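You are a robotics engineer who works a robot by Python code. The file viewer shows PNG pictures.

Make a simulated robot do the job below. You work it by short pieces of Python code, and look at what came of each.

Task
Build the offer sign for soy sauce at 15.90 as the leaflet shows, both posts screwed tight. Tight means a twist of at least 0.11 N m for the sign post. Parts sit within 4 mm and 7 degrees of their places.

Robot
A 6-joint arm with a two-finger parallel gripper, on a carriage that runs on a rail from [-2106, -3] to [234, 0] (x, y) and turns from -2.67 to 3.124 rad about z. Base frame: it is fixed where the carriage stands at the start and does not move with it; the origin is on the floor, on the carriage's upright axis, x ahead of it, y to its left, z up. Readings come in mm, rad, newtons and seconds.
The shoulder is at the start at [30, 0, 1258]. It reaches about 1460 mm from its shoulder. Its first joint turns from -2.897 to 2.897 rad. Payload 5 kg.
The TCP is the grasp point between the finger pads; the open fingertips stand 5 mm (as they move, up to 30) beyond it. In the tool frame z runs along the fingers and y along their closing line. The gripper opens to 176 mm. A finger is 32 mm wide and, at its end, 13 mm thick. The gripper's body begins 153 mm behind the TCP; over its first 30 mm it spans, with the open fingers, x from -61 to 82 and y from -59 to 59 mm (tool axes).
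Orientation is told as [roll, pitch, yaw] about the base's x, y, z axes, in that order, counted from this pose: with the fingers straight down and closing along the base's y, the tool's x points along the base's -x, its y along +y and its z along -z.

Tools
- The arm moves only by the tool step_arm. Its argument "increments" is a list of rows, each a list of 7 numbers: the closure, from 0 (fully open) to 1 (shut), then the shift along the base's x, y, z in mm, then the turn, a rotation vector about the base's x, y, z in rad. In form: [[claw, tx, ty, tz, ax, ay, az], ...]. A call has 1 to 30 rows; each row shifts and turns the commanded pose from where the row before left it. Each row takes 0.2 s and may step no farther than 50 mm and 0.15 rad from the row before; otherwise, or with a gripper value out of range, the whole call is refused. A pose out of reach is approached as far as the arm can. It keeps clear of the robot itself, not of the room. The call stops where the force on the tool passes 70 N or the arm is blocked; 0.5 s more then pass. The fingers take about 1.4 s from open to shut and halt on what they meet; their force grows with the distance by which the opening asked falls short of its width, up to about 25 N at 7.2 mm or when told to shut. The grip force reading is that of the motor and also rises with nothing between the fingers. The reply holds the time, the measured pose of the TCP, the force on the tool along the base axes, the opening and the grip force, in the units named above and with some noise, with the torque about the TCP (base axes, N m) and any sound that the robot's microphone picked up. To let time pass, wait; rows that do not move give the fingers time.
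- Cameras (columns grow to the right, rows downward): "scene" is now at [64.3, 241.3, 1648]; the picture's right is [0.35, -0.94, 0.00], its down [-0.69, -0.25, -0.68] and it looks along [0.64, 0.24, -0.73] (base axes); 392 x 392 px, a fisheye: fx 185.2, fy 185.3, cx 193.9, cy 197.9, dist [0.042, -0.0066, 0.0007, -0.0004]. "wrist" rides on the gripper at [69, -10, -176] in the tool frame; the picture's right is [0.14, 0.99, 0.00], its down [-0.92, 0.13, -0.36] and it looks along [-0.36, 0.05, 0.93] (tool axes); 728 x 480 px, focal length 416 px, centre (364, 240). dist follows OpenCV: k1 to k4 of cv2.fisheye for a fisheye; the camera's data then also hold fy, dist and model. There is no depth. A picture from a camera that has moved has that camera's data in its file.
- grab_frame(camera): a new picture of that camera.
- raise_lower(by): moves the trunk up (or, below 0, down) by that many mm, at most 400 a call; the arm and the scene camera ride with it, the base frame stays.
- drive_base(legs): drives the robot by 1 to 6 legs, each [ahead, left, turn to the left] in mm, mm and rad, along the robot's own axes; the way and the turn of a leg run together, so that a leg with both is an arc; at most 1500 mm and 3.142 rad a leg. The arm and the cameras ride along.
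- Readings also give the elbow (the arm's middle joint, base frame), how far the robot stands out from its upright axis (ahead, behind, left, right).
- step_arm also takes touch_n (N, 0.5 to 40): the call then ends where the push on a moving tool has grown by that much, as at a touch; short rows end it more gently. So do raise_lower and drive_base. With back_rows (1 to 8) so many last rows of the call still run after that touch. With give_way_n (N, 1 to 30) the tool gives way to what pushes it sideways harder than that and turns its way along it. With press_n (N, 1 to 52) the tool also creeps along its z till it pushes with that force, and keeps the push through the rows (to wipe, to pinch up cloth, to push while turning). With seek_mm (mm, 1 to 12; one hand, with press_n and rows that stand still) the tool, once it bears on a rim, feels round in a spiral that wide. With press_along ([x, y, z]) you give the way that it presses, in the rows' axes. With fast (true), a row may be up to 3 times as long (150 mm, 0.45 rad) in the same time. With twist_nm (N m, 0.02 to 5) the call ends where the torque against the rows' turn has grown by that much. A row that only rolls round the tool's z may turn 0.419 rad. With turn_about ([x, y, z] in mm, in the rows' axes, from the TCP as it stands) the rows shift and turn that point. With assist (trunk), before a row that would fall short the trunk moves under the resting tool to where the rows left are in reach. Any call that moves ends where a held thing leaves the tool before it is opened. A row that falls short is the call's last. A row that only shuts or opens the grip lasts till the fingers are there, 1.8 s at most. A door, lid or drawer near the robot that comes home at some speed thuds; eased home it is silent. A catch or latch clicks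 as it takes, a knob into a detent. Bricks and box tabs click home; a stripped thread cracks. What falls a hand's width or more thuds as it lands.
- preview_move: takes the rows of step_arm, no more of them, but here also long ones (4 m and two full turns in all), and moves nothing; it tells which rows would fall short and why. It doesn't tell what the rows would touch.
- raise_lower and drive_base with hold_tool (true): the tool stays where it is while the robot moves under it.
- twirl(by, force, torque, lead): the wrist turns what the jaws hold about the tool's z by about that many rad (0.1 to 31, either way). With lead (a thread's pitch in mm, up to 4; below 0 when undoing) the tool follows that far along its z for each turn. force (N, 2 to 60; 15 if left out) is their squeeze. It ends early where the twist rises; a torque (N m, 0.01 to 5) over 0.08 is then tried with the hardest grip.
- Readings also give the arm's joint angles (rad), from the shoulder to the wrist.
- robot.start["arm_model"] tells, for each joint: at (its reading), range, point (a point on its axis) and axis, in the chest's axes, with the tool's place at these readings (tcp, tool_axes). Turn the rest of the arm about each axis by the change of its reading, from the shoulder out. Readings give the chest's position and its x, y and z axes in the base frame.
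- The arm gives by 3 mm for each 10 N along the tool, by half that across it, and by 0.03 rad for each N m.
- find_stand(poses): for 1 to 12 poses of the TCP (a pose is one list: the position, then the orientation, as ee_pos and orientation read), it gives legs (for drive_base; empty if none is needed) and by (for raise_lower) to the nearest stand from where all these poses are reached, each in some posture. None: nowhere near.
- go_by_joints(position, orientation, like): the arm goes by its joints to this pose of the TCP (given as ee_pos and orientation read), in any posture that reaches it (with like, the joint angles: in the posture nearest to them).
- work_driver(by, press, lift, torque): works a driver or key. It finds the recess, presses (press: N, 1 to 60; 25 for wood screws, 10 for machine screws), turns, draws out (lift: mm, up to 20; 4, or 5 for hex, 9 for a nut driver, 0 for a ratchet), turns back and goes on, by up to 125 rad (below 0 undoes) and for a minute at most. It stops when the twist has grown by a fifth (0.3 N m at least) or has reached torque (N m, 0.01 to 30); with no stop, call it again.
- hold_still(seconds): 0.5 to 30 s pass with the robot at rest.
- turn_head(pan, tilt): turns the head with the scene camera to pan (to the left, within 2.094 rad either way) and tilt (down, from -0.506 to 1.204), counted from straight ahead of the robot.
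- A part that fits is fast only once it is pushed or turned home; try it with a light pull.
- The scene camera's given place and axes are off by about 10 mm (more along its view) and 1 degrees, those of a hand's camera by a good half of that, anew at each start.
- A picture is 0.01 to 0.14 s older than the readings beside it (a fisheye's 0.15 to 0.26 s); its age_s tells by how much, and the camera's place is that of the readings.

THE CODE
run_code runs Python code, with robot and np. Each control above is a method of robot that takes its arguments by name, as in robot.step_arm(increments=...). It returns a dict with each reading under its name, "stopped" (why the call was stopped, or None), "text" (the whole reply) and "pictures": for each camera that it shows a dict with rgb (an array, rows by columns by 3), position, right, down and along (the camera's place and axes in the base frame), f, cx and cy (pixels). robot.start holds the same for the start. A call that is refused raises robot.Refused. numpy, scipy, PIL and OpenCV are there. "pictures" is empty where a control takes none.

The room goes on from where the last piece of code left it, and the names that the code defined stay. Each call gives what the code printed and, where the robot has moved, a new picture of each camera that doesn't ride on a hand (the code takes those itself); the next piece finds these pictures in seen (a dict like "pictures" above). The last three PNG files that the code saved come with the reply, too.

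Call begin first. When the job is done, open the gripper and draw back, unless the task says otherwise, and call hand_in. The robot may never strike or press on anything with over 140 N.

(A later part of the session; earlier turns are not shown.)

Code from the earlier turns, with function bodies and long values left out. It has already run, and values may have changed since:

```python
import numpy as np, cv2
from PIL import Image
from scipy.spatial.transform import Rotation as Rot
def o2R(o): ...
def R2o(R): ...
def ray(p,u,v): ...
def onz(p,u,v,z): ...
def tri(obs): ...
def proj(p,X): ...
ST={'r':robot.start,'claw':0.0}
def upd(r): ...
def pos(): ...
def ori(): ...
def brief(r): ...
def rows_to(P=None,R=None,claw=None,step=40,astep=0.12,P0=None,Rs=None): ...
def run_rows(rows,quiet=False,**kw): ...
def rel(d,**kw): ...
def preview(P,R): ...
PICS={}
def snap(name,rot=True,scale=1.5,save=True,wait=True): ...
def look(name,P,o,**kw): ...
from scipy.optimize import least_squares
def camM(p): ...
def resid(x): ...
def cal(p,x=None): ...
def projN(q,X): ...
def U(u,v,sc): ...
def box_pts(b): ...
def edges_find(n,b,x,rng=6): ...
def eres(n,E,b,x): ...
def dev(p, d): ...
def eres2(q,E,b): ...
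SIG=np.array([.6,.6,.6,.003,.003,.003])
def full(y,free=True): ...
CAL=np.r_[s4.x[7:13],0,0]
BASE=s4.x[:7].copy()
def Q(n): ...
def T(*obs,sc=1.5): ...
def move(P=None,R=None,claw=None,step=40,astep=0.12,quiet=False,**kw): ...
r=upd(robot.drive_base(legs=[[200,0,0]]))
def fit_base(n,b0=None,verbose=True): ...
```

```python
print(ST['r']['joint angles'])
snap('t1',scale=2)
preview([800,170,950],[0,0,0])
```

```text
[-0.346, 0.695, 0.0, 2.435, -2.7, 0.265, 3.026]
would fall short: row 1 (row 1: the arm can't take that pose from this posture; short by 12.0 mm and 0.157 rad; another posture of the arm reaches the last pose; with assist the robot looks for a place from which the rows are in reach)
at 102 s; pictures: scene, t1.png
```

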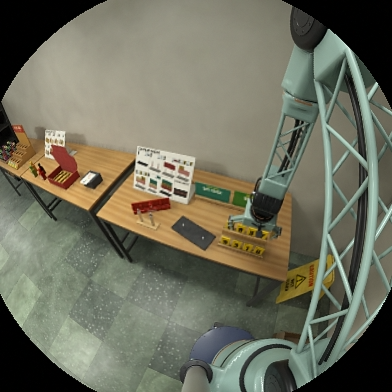

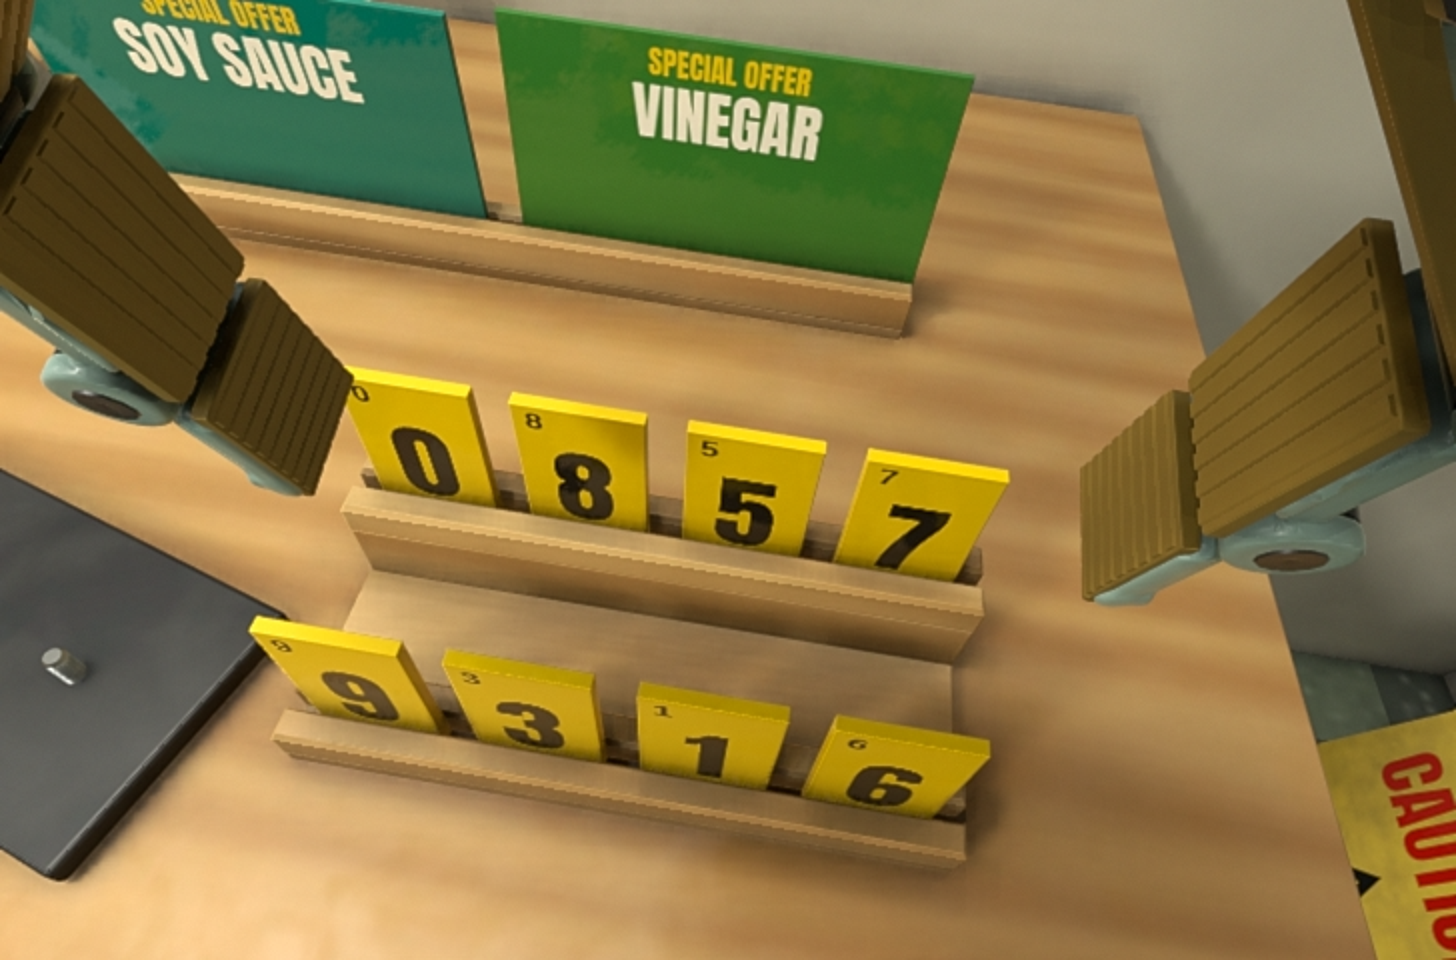

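```python
preview(pos()+[0,0,90],ori())
try:
    r=rel([0,0,90])
except Exception as e: print(e)
print(ST['r']['joint angles'])
r=upd(robot.go_by_joints(position=[810,170,1030],orientation=[0,0,0],like=[-0.3,0.55,0,2.1,0,0.45,0.3]));brief(r);print(r['joint angles'])
```

```text
every row is in reach
t 103.3 pos [791.3, 163.0, 1021.7] ori [-0.033, -0.274, 0.023] F [-0.4, -0.5, 1.4] T [0.02, -0.06, 0.01] w 175.9 g 0.0 stop None
   >> joints allow a turn about the tool's z of: [0.873, -5.411]
[-0.347, 0.52, 0.0, 2.416, -1.955, 0.124, 2.271]
t 107.9 pos [809.8, 169.1, 1029.7] ori [-0.002, -0.003, -0.003] F [0.2, -0.5, 0.4] T [0.03, -0.01, 0.02] w 175.9 g 0.1 stop None
[-0.284, 0.557, 0.0, 2.189, -0.003, 0.394, 0.29]
at 108 s; pictures: scene
```

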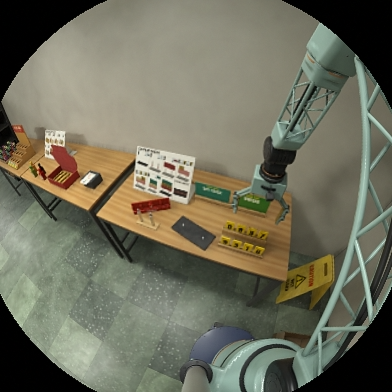

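```python
look('t2',[800,170,940],[0,0,0],scale=2)
look('t3',[810,170,940],[0,0,-1.57],scale=2)
move([900,300,1010],[0,0,-1.57],quiet=True)
look('k1',[1040,400,990],[0,0,-1.57],scale=2)
```

```text
t2 [801.3 172.2 941.2] [-0.002, 0.003, 0.006]
t3 [808.9 168.4 939.5] [0.001, -0.001, -1.574]
k1 [1039.9  400.5  990. ] [0.005, 0.003, -1.565]
at 119 s; pictures: scene, t2.png, t3.png, k1.png
```

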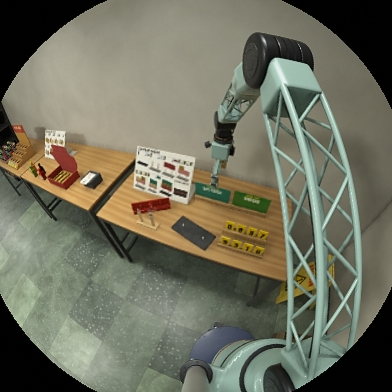

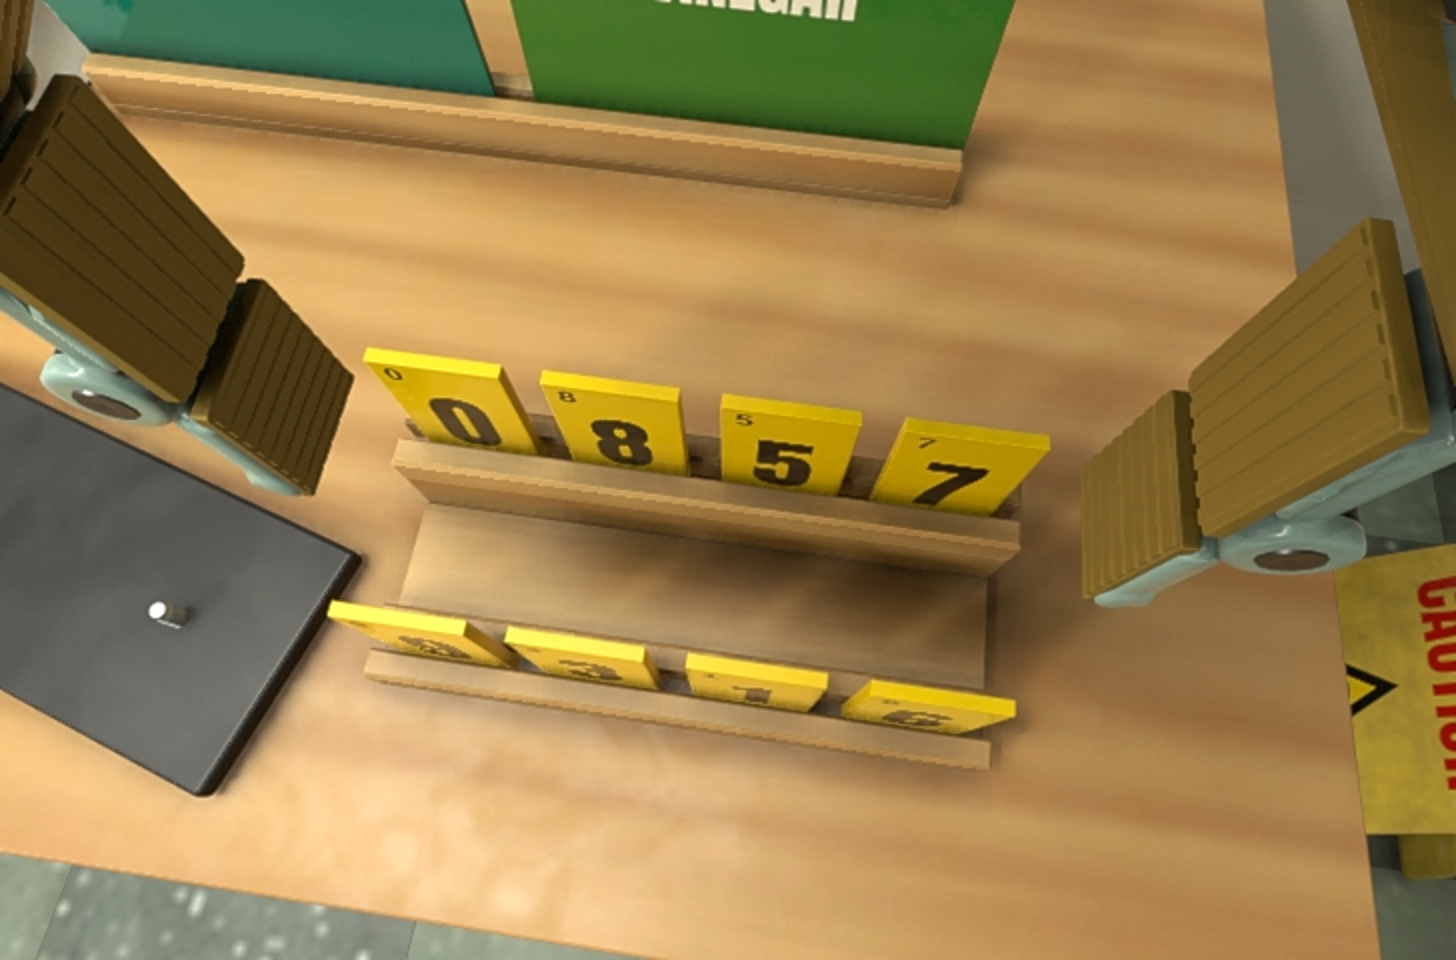

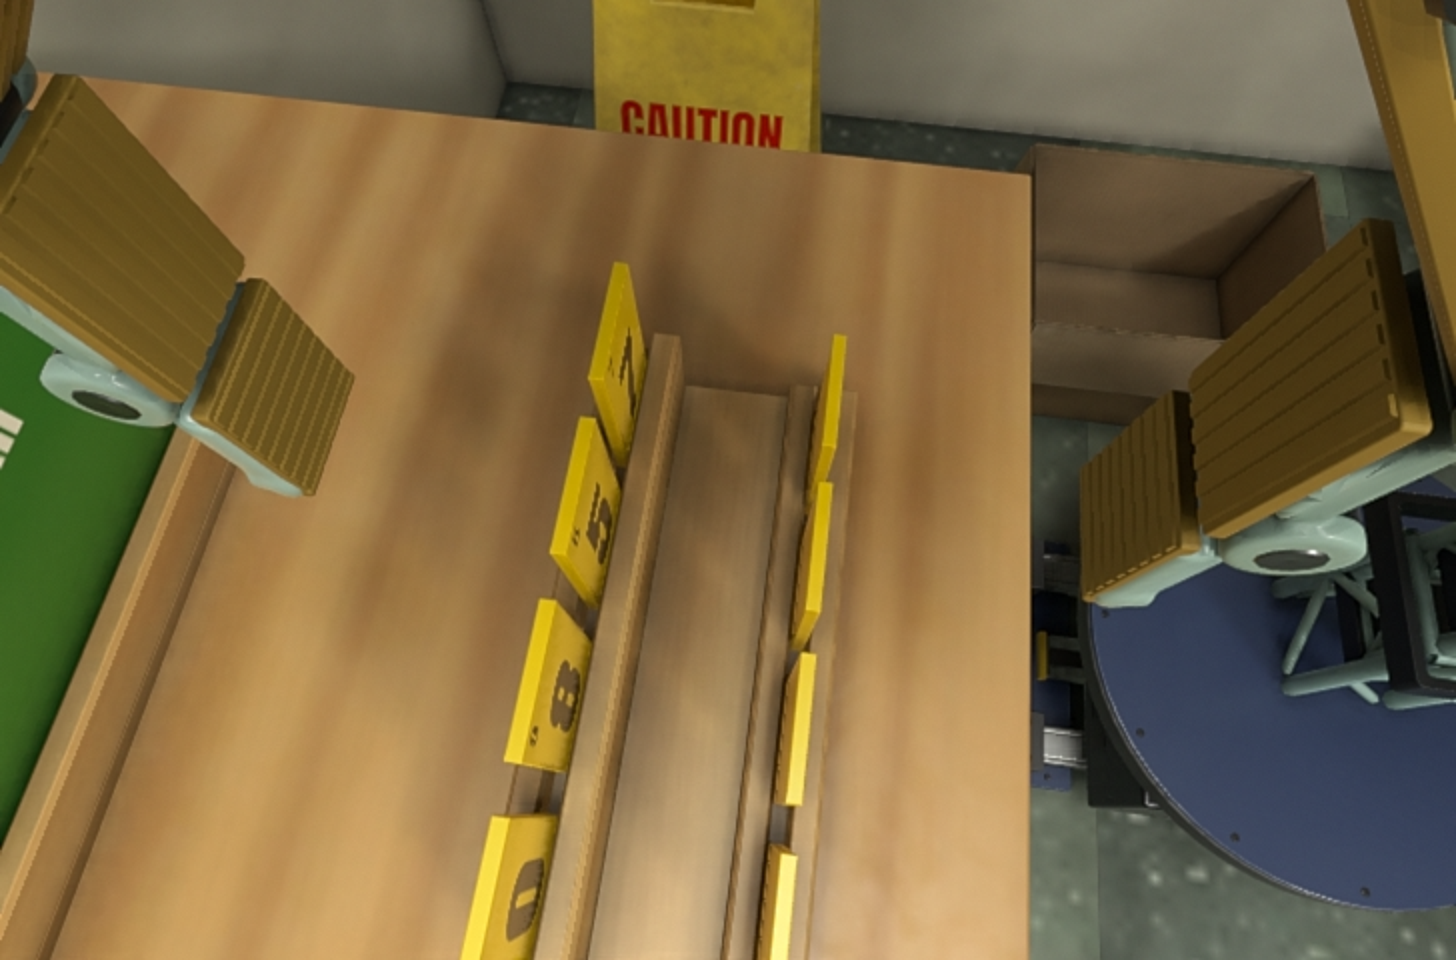

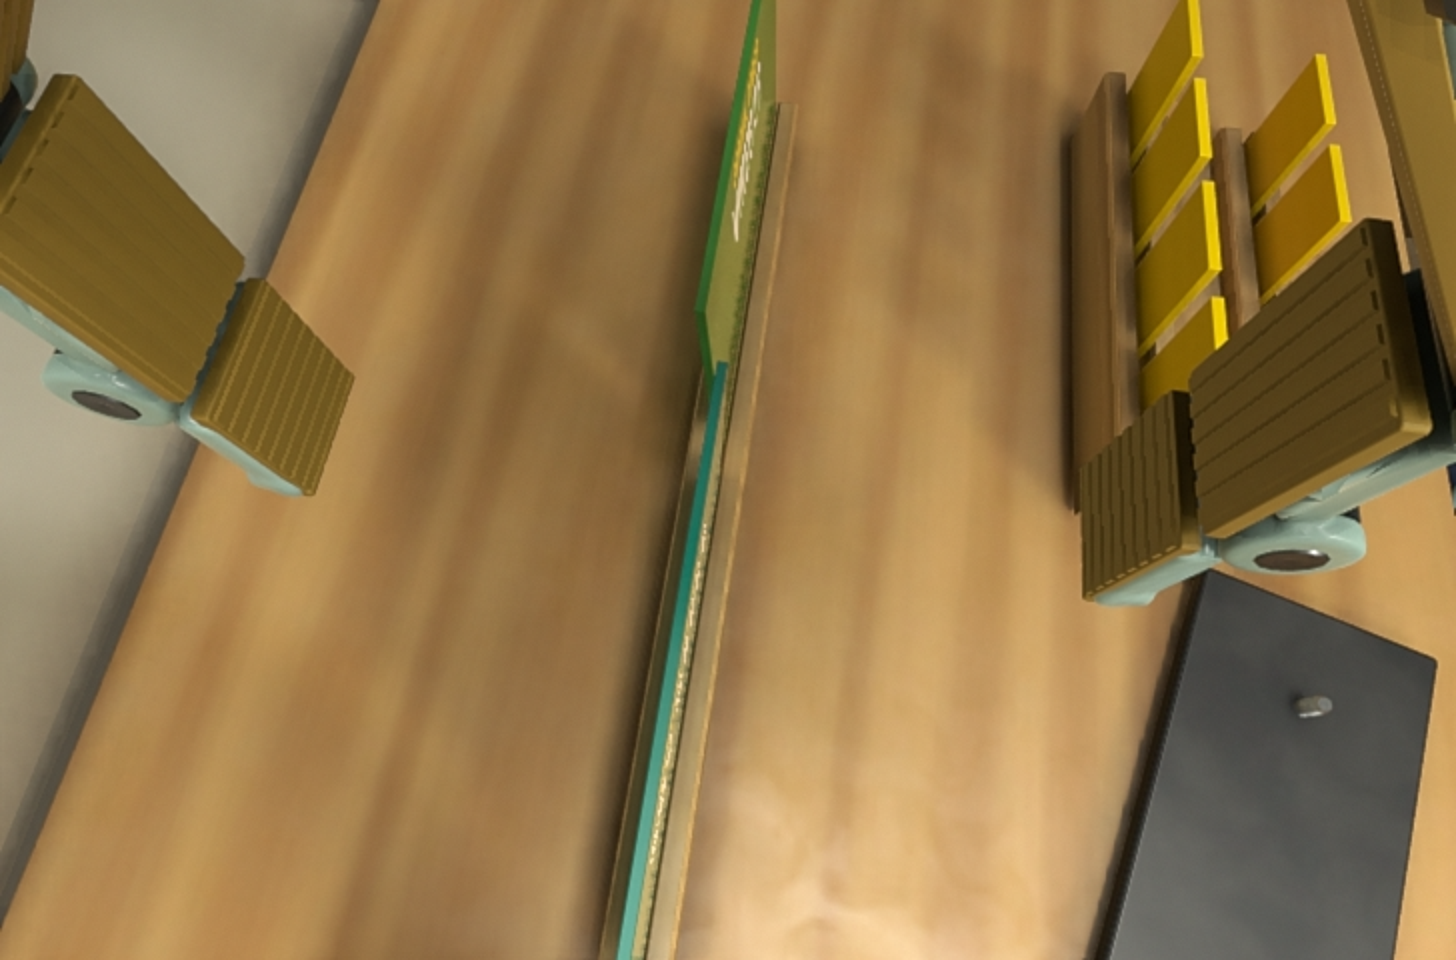

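```python
move([900,450,1010],[0,0,-0.8],quiet=True)
move([790,560,980],[0,0,0],quiet=True)
def grip(c,n=2,quiet=False):
    return run_rows([[c,0,0,0,0,0,0]]*n,quiet=quiet)
WT=[]
for c in (0.5,0.7,0.8,0.9,1.0):
    r=grip(c,3,quiet=True);WT.append((c,r['gripper_width'],r['grip_force']))
    snap('g%d'%(c*10),scale=2,save=c in(0.8,1.0))
print(WT)
```

```text
[(0.5, 87.9, 0.2), (0.7, 52.7, 0.0), (0.8, 34.7, 0.1), (0.9, 17.8, 0.1), (1.0, 0.0, 18.7)]
at 131 s; pictures: scene, g8.png, g10.png
```

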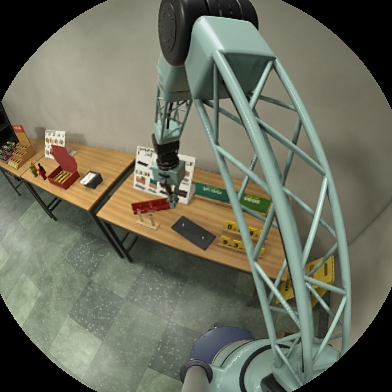

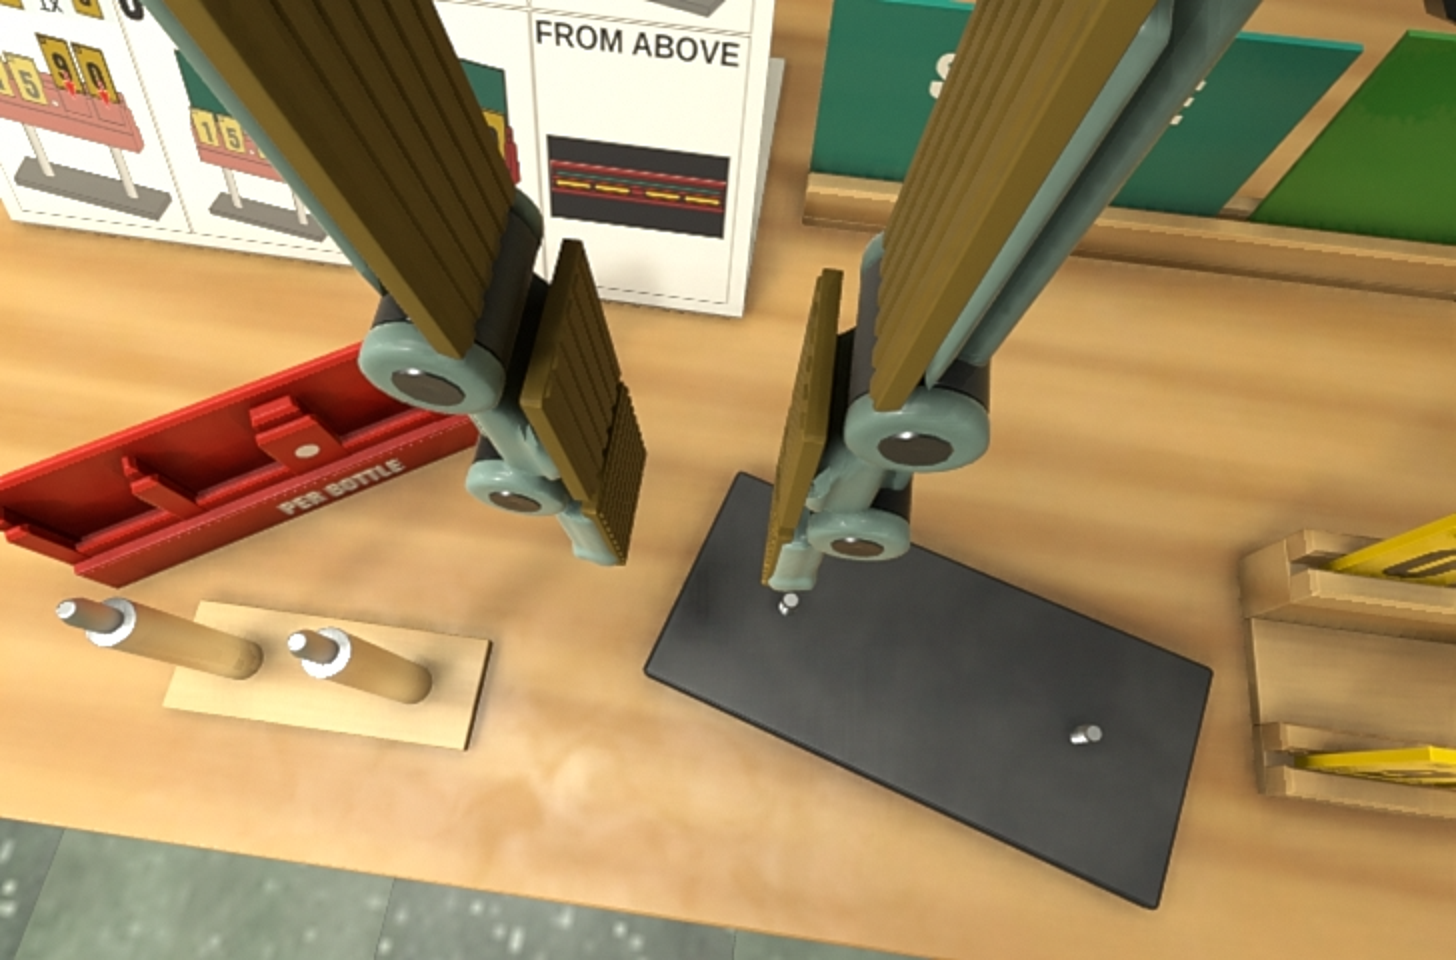

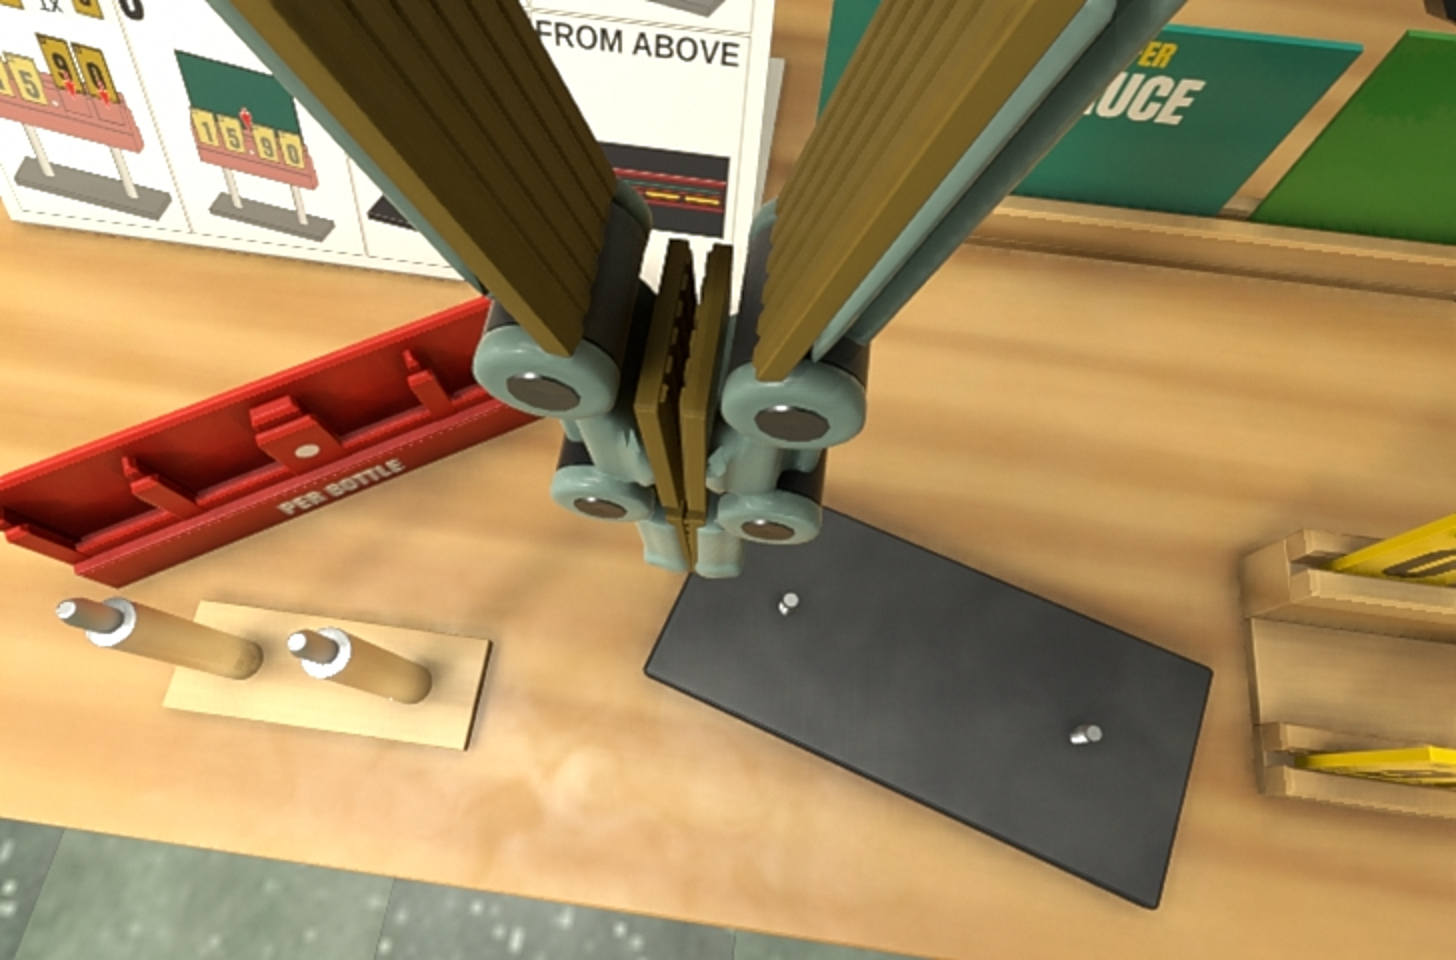

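```python
def toolcam(n):
    p=PICS[n];q=cal(p);R=p['R'];t=p['tcp'];o=dict(q)
    o['position']=R.T@(q['position']-t)
    for k in('right','down','along'):o[k]=R.T@q[k]
    return o
TC=toolcam('g8');print(TC['position'],TC['right'],TC['down'],TC['along'])
def onplane(q,uv,n,d0):
    o,d=ray(q,*uv);n=np.array(n,float);return o+d*(d0-n@o)/(n@d)
for nm,uv,y in [('open L tip near',(314,494),88),('open L tip far',(353,376),88),('open R tip near',(1085,599),-88),('open R tip far',(1081,467),-88),('open L seg near',(207,423),88),('open L seg far',(263,283),88),('g8 L tip near',(625,563),17.4),('g8 L tip far',(646,453),17.4),('g8 L seg near',(597,503),17.4),('g8 L seg far',(624,386),17.4),('g8 L top near',(541,405),17.4),('g8 L top far',(581,241),17.4)]:
    print(nm,onplane(TC,U(*uv,2),[0,1,0],y))
print('closed tip',onplane(TC,U(692,571,2),[1,0,0],16),'g8 R',onplane(TC,U(763,582,2),[1,0,0],16),'g8 L',onplane(TC,U(625,563,2),[1,0,0],16))
```

```text
[  69.53  -16.18 -181.53] [0.14 0.99 0.  ] [-0.92  0.13 -0.37] [-0.36  0.05  0.93]
open L tip near [15.86 88.   -0.65]
open L tip far [-15.02  88.    -1.22]
open R tip near [ 16.77 -88.    -2.17]
open R tip far [-15.19 -88.    -1.26]
open L seg near [ 17.43  88.   -42.29]
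open L seg far [-13.31  88.   -42.5 ]
g8 L tip near [16.17 17.4  22.43]
g8 L tip far [-14.48  17.4   22.56]
g8 L seg near [ 17.14  17.4  -24.95]
g8 L seg far [-10.78  17.4  -22.37]
g8 L top near [ 20.48  17.4  -75.16]
g8 L top far [ -7.91  17.4  -75.32]
closed tip [16.    0.25 22.06] g8 R [ 16.   -17.83  23.44] g8 L [16.   17.51 23.1 ]
at 131 s; pictures: none, as the robot has not moved
```

```python
def err(P,R):
    return np.array(P,float)-pos(),Rot.from_matrix(R@ori().T).as_rotvec()
def settle(t=0.5): return upd(robot.hold_still(seconds=t))
def fine(P,R,tol=0.5,atol=0.003,n=4,verbose=True):
    if np.shape(R)==(3,): R=o2R(R)
    for i in range(n):
        settle();d,a=err(P,R)
        if verbose: print('  err',d,np.round(a,4).tolist())
        if np.linalg.norm(d)<tol and np.linalg.norm(a)<atol: return
        run_rows(rows_to(P,R),quiet=True)
    settle();d,a=err(P,R)
    if verbose: print('  err',d,np.round(a,4).tolist())
grip(0.7,quiet=True)
move([753,692,930],[0,0,0])
fine([753,692,915],[0,0,0],n=5)
snap('a1',scale=2)
```

```text
t 133.4 pos [751.1, 693.4, 929.8] ori [-0.004, 0.002, -0.002] F [0.4, 0.8, -0.4] T [-0.04, 0.01, 0.0] w 53.1 g 0.2 stop None
   >> joints allow a turn about the tool's z of: [2.094, -3.84]
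  err [  1.7  -1.1 -15.1] [-0.0, -0.003, 0.004]
  err [ 0.   1.4 -1. ] [-0.004, 0.005, -0.005]
  err [-1.5 -0.3  1.5] [0.001, -0.002, 0.003]
  err [ 0.8  0.  -1. ] [-0.001, -0.002, 0.003]
  err [-0.7  0.2  0.9] [0.007, 0.001, -0.004]
  err [ 0.4 -0.6 -0.3] [0.001, -0.002, -0.005]
at 140 s; pictures: scene, a1.png
```

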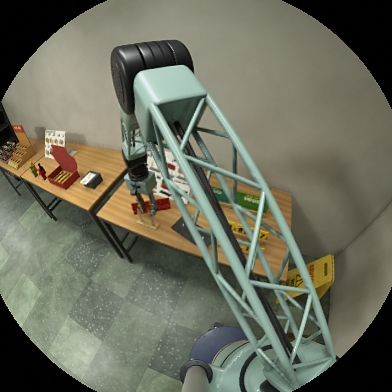

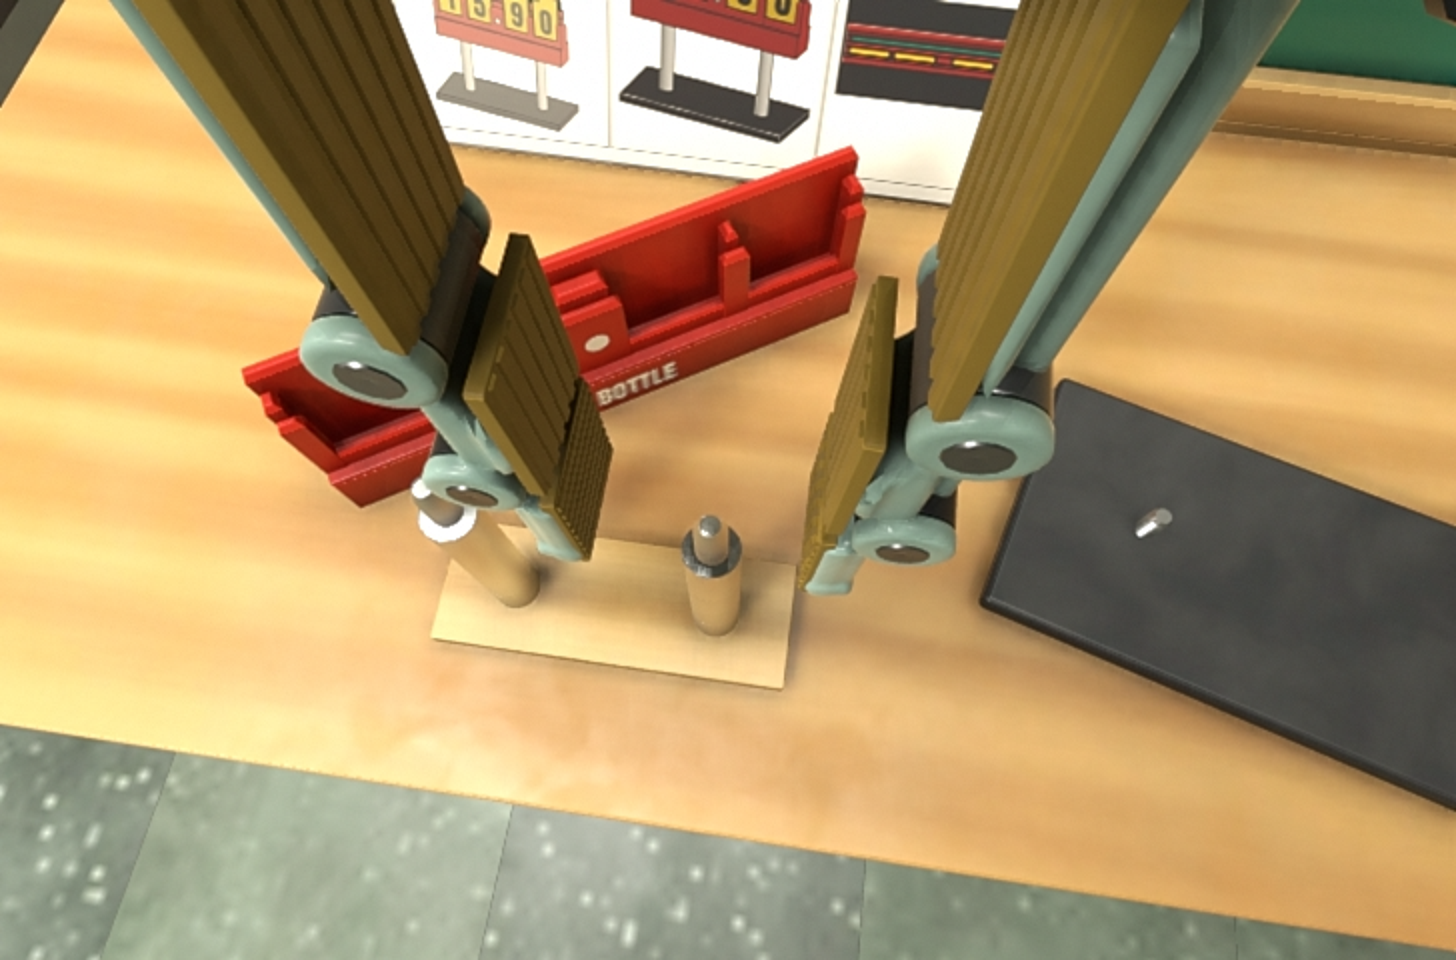

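```python
for n in ['c0','base1','c13','g8','a1','d0']:
    t=toolcam(n);print(n,t['position'],np.round(t['along'],4).tolist())
move([790,600,960],[0,0,0],quiet=True)
move([800,455,900],[0,0,-0.286],claw=0.0,quiet=True);grip(0,3,quiet=True)
def vis_pose(n):
    # hand pose from the base's outline, with a weak prior on the reading
    p=PICS[n];b=fit_base(n,verbose=False)
    E_=edges_find(n,b,CAL,4);EA_=(np.array([e[0] for e in E_]),np.array([e[1] for e in E_]),np.array([e[2] for e in E_]))
    g=least_squares(lambda d:np.r_[eres2(cal(dev(p,d)),EA_,BASE)/0.15,d/(SIG*3)],np.zeros(6),loss='soft_l1',x_scale=SIG)
    return g.x
cum=np.zeros(3);first=None
for d in [(0,0,0),(0,0,0),(1,0,0),(1,0,0),(-2,0,0),(0,1,0),(0,-1,0),(0,0,-5),(0,0,5),(20,0,0),(-20,0,0),(0,20,0),(0,-20,0)]:
    run_rows([[0,*d,0,0,0]],quiet=True);cum+=d;settle();p=snap('tmp',save=False);dv=vis_pose('tmp');b=fit_base('tmp',verbose=False)
    print(cum,'read',pos()-cum,np.array(ST['r']['orientation'])*1000,'vis',pos()+dv[:3]-cum,np.round(R2o(Rot.from_rotvec(dv[3:]).as_matrix()@ori())*1000,1),'base d',(b-BASE)[:2])
```

```text
c0 [  68.81  -16.93 -179.27] [-0.3625, 0.0516, 0.9306]
base1 [  70.1   -17.62 -180.32] [-0.3622, 0.0496, 0.9307]
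c13 [  69.24  -16.49 -178.82] [-0.3632, 0.0491, 0.9305]
g8 [  69.53  -16.18 -181.53] [-0.362, 0.0495, 0.9309]
a1 [  69.07  -15.87 -181.06] [-0.3612, 0.0519, 0.9311]
d0 [  68.8   -15.46 -180.59] [-0.3645, 0.0514, 0.9297]
[0. 0. 0.] read [799.3 453.4 898.4] [  -5.    4. -291.] vis [799.75 452.01 898.24] [  -5.2    7.3 -290.8] base d [-0.02  1.29]
[0. 0. 0.] read [799.3 453.4 898.4] [  -5.    4. -291.] vis [799.77 452.03 898.33] [  -5.3    7.3 -290.9] base d [-0.03  1.29]
[1. 0. 0.] read [798.5 454.7 900. ] [  -6.    6. -289.] vis [799.18 453.94 899.95] [  -5.1   11.  -290.1] base d [-0.08  0.4 ]
[2. 0. 0.] read [798.1 455.9 899.2] [  -4.    5. -289.] vis [798.27 456.26 897.88] [  -3.4    8.8 -287.9] base d [ 0.3  -0.59]
[0. 0. 0.] read [799.7 454.3 899.3] [  -4.    5. -289.] vis [800.05 453.39 898.57] [  -2.9    8.9 -287.1] base d [0.11 0.58]
[0. 1. 0.] read [799.5 455.7 899.3] [  -5.    4. -289.] vis [799.43 455.63 898.44] [  -5.7    6.2 -289.5] base d [0.39 0.1 ]
[0. 0. 0.] read [799.3 454.5 898.6] [  -6.    4. -291.] vis [799.88 453.53 897.69] [  -6.     4.7 -290.4] base d [-0.48  0.94]
[ 0.  0. -5.] read [799.  455.1 897.9] [  -6.    4. -291.] vis [798.54 455.09 897.62] [  -5.7    6.8 -290.4] base d [ 0.8  -0.14]
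[0. 0. 0.] read [799.7 453.8 898.9] [  -6.    4. -291.] vis [800.2  453.56 898.55] [  -6.9    5.1 -291.4] base d [-0.31  0.34]
[20.  0.  0.] read [797.4 456.2 899.4] [  -5.    2. -290.] vis [796.12 455.56 899.94] [  -4.6    4.3 -290.5] base d [1.54 0.47]
[0. 0. 0.] read [799.6 456.5 899.7] [  -2.    0. -288.] vis [798.85 456.02 899.68] [  -1.3    2.9 -288.1] base d [1.09 0.25]
[ 0. 20.  0.] read [798.4 455.2 899. ] [  -1.    0. -287.] vis [798.05 454.25 898.23] [  -0.4    4.8 -286.7] base d [0.94 0.69]
[0. 0. 0.] read [800.1 456.6 898.8] [  -2.    0. -287.] vis [799.61 456.22 899.58] [  -2.     5.1 -287.7] base d [1.15 0.16]
at 163 s; pictures: scene
```

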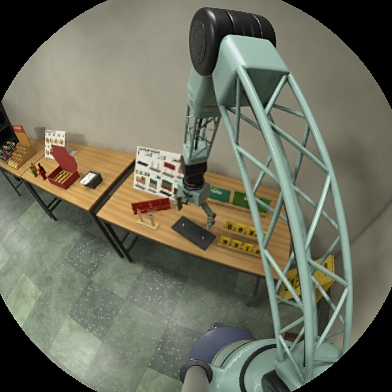

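```python
ts=[toolcam(n) for n in PICS]
TC=dict(ts[0]);TC['position']=np.mean([t['position'] for t in ts],0)
Mm=Rot.from_matrix([camM(t) for t in ts]).mean().as_matrix();TC['right'],TC['down'],TC['along']=Mm.T
print(TC['position'],np.std([t['position'] for t in ts],0),np.round(Mm.T,4).tolist())
def Qavg(n):
    # camera pose as the mean of the picture's own data and the hand's reading
    p=PICS[n];q=cal(p);q['position']=0.5*(q['position']+p['tcp']+p['R']@TC['position'])
    Mm=Rot.from_matrix([camM(q),p['R']@camM(TC)]).mean().as_matrix();q['right'],q['down'],q['along']=Mm.T
    return q
def Q(n):
    p=PICS[n]; return cal(dev(p,p['dev'])) if 'dev' in p else Qavg(n)
def crop(n,c,half=60,sc=8,name=None,marks=(),lines=(),q=None,gain=1.0):
    # c: centre in raw pixel coordinates; shown turned by 180 degrees; ticks tell raw coordinates
    from PIL import ImageDraw
    hx,hy=(half,half) if np.isscalar(half) else half
    u0,v0=int(c[0]-hx),int(c[1]-hy)
    a=np.clip(PICS[n]['rgb'].astype(float)*gain,0,255).astype(np.uint8)
    im=Image.fromarray(a).crop((u0,v0,u0+2*hx,v0+2*hy)).resize((2*hx*sc,2*hy*sc),Image.BICUBIC).rotate(180)
    d=ImageDraw.Draw(im);f=lambda u,v:((u0+2*hx-u)*sc,(v0+2*hy-v)*sc)
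    for u in range(-(-u0//10)*10,u0+2*hx,10): x_,_=f(u,0);d.line([x_,0,x_,8],fill='cyan');d.text((x_+2,8),str(u),fill='cyan')
    for v in range(-(-v0//10)*10,v0+2*hy,10): _,y_=f(0,v);d.line([0,y_,8,y_],fill='cyan');d.text((10,y_-5),str(v),fill='cyan')
    for m in marks: x_,y_=f(*m);d.ellipse([x_-2,y_-2,x_+2,y_+2],fill='lime')
    for l in lines: d.line([f(*m) for m in l],fill='cyan',width=1)
    if name: im.save(name+'.png')
    return im
def circ(c,r,n=24,R=np.eye(3)):
    a=np.linspace(0,2*np.pi,n+1);return np.array(c)+np.c_[r*np.cos(a),r*np.sin(a),0*a]@R.T
print('post R from a1',onz(Q('a1'),*U(709,523,2),883),onz(Q('a1'),*U(712,551,2),860))
move([790,600,960],[0,0,0],claw=0.7,quiet=True)
move([753,692,930],[0,0,0],quiet=True);settle()
move([753,692,870],[0,0,0],step=15,quiet=True);settle()
p=snap('a2',scale=2);print(pos(),ST['r']['orientation'])
q=Q('a2');c=[753,692]
crop('a2',projN(q,[*c,860])[0],60,8,'z',lines=[projN(q,circ([*c,860],9)),projN(q,circ([*c,883],3)),projN(q,circ([*c,770],9))])
```

```text
[  69.29  -16.36 -180.57] [0.73 0.7  0.88] [[0.1379, 0.9904, 0.0002], [-0.9218, 0.1284, -0.3657], [-0.3622, 0.0503, 0.9307]]
post R from a1 [753.13 691.5  883.  ] [752.14 690.94 860.  ]
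[752.7 693.2 870.1] [0.002, 0.0, 0.0]
at 168 s; pictures: scene, a2.png, z.png
```

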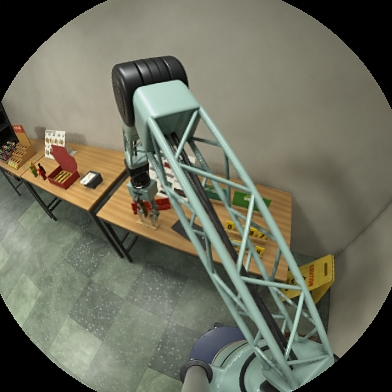

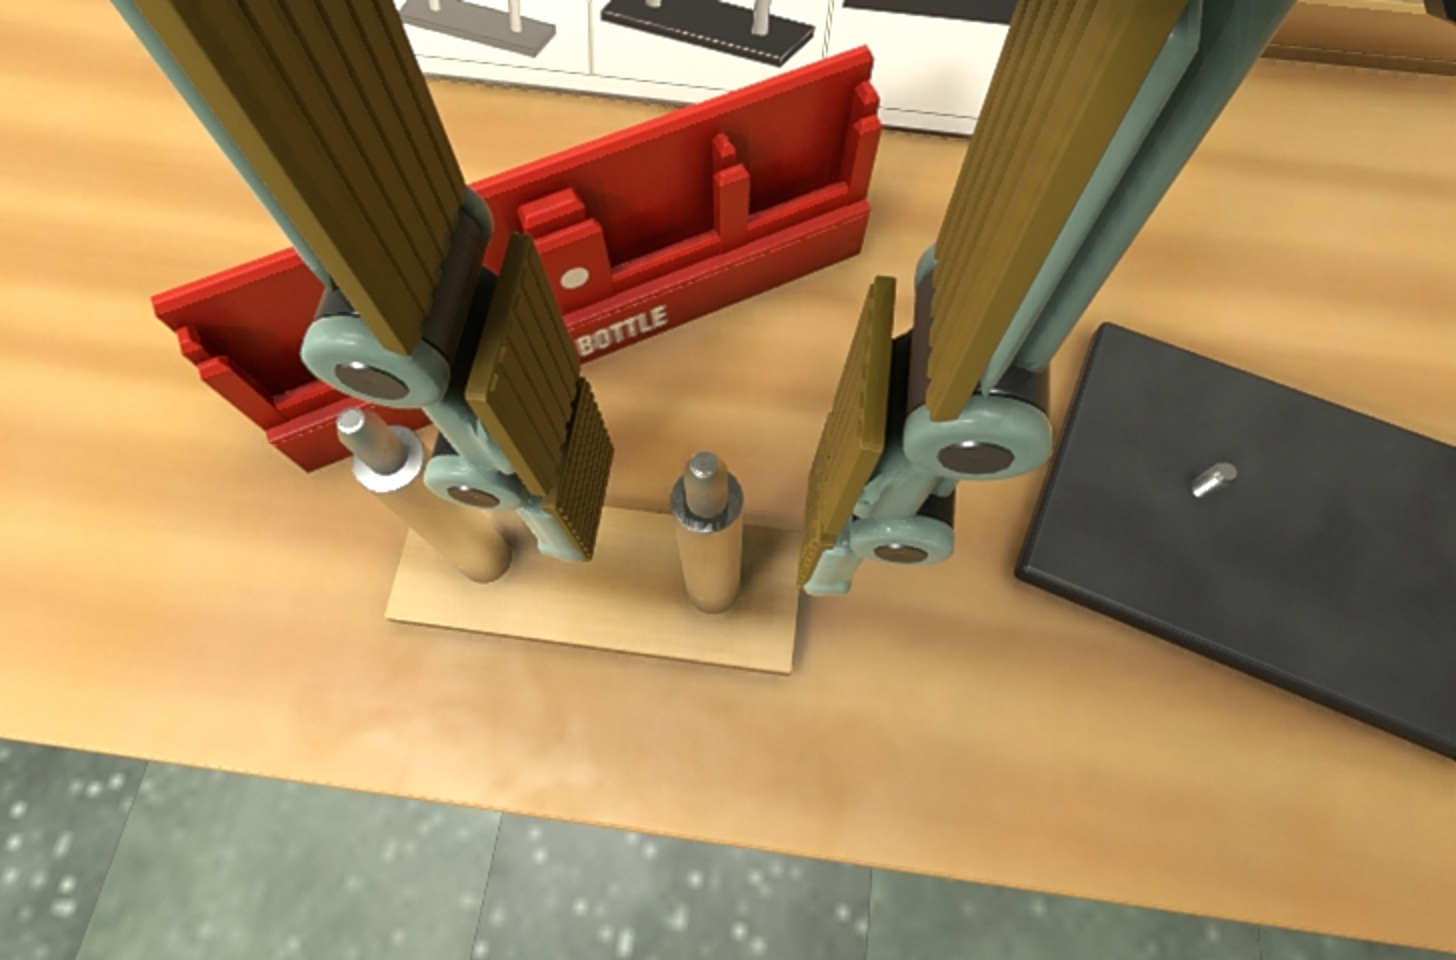

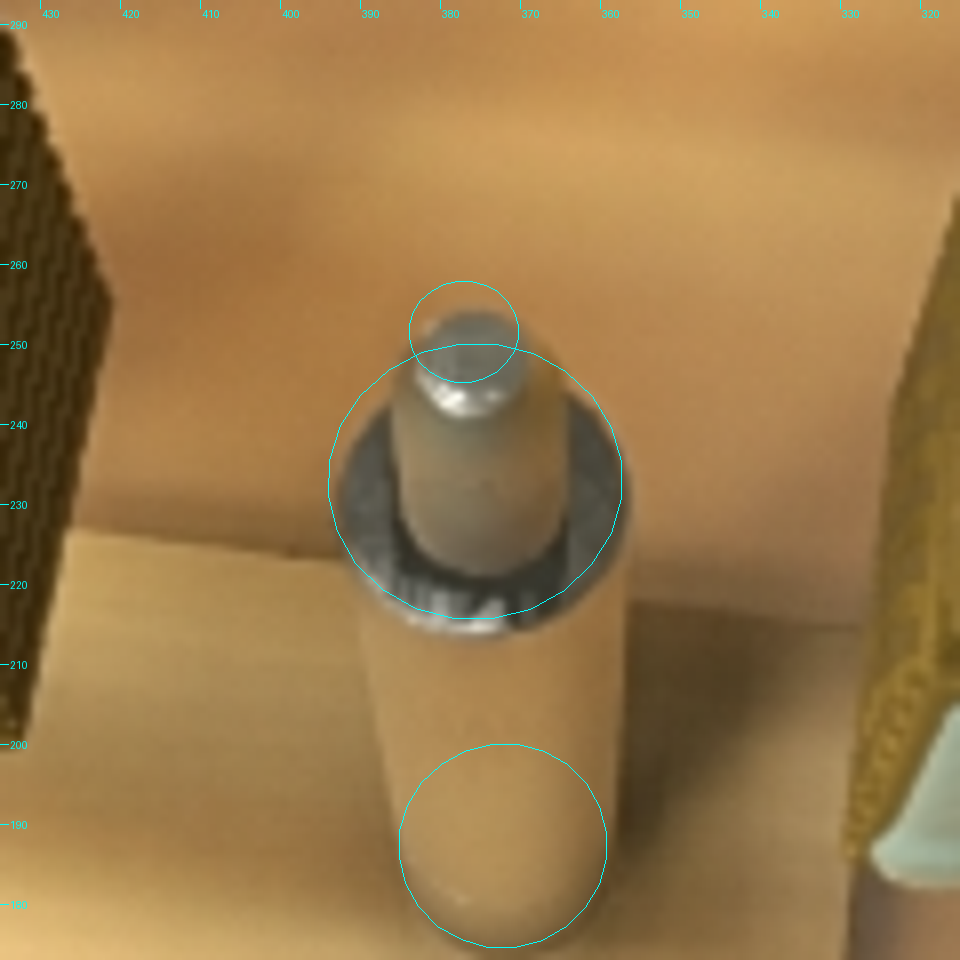

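```python
move([752,691.6,845],[0,0,0],step=10,quiet=True);settle()
p=snap('a3',save=False);print(pos(),ST['r']['orientation'])
def show_post(n,zs,name='z',c=(0,0)):
    # overlay of an ideal post on the tool's axis; zs = tool z of the shoulder
    return crop(n,projN(TC,[0,0,zs+10])[0],60,8,name,lines=[projN(TC,circ([*c,zs],9)),projN(TC,circ([*c,zs-23],3.2)),projN(TC,circ([*c,zs],5)),projN(TC,circ([*c,zs+90],9))])
show_post('a3',pos()[2]-860)
```

```text
[752.4 691.3 845.4] [0.002, 0.0, 0.0]
at 170 s; pictures: scene, z.png
```

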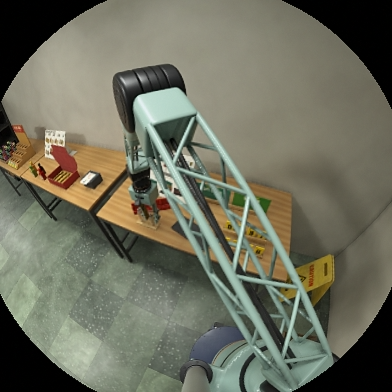

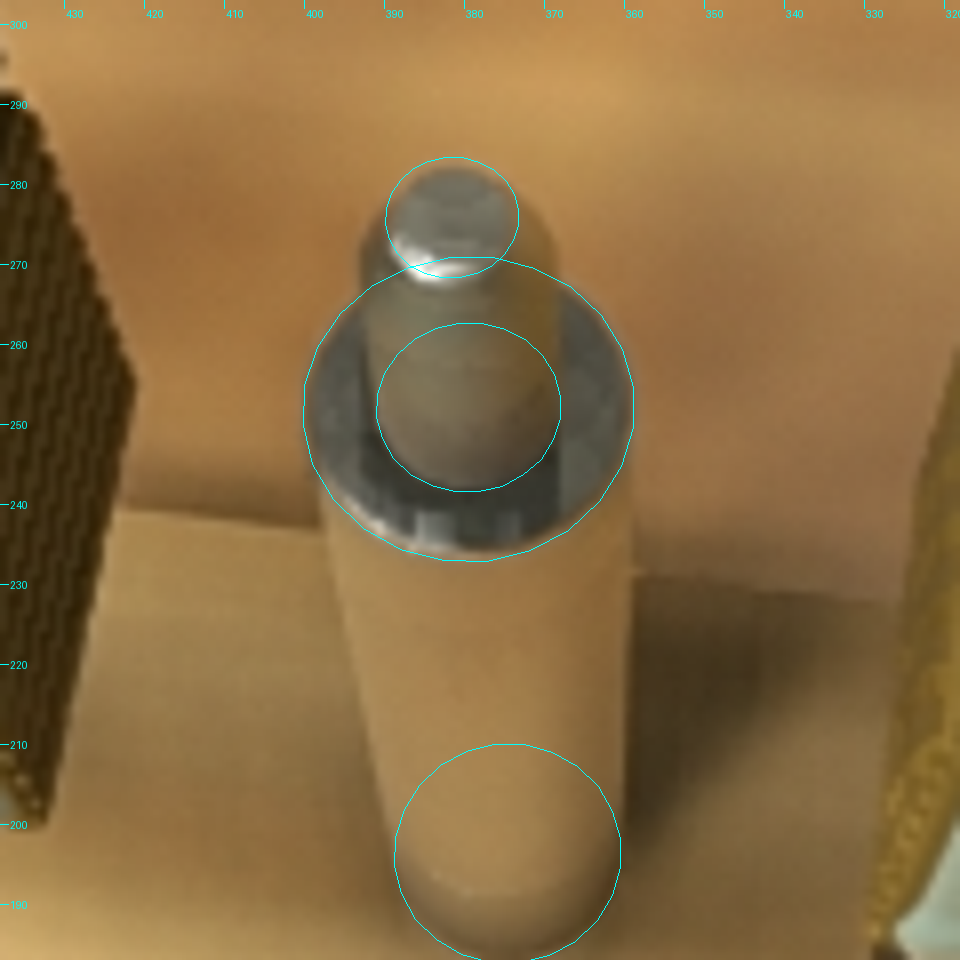

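```python
grip(0.86,2,quiet=True);grip(1.0,3)
snap('a4',save=False);show_post('a4',pos()[2]-860,'z')
r=run_rows([[1,0,0,3,0,0,0]]*10,touch_n=10)
settle();snap('a5',scale=2);show_post('a5',-14.6,'z2')
```

```text
t 172.2 pos [752.4, 691.3, 845.4] ori [0.002, 0.0, 0.0] F [0.1, 0.0, -0.5] T [-0.01, 0.04, -0.04] w 17.9 g 24.8 stop None
   >> mean force: [-0.06, -0.1, -0.21]
   >> joints allow a turn about the tool's z of: [2.094, -3.84]
t 175.1 pos [752.5, 691.5, 874.2] ori [0.002, 0.0, 0.0] F [0.0, 0.2, 0.2] T [0.05, 0.01, 0.01] w 17.9 g 24.6 stop None
   >> joints allow a turn about the tool's z of: [2.094, -3.84]
at 176 s; pictures: scene, z.png, a5.png, z2.png
```

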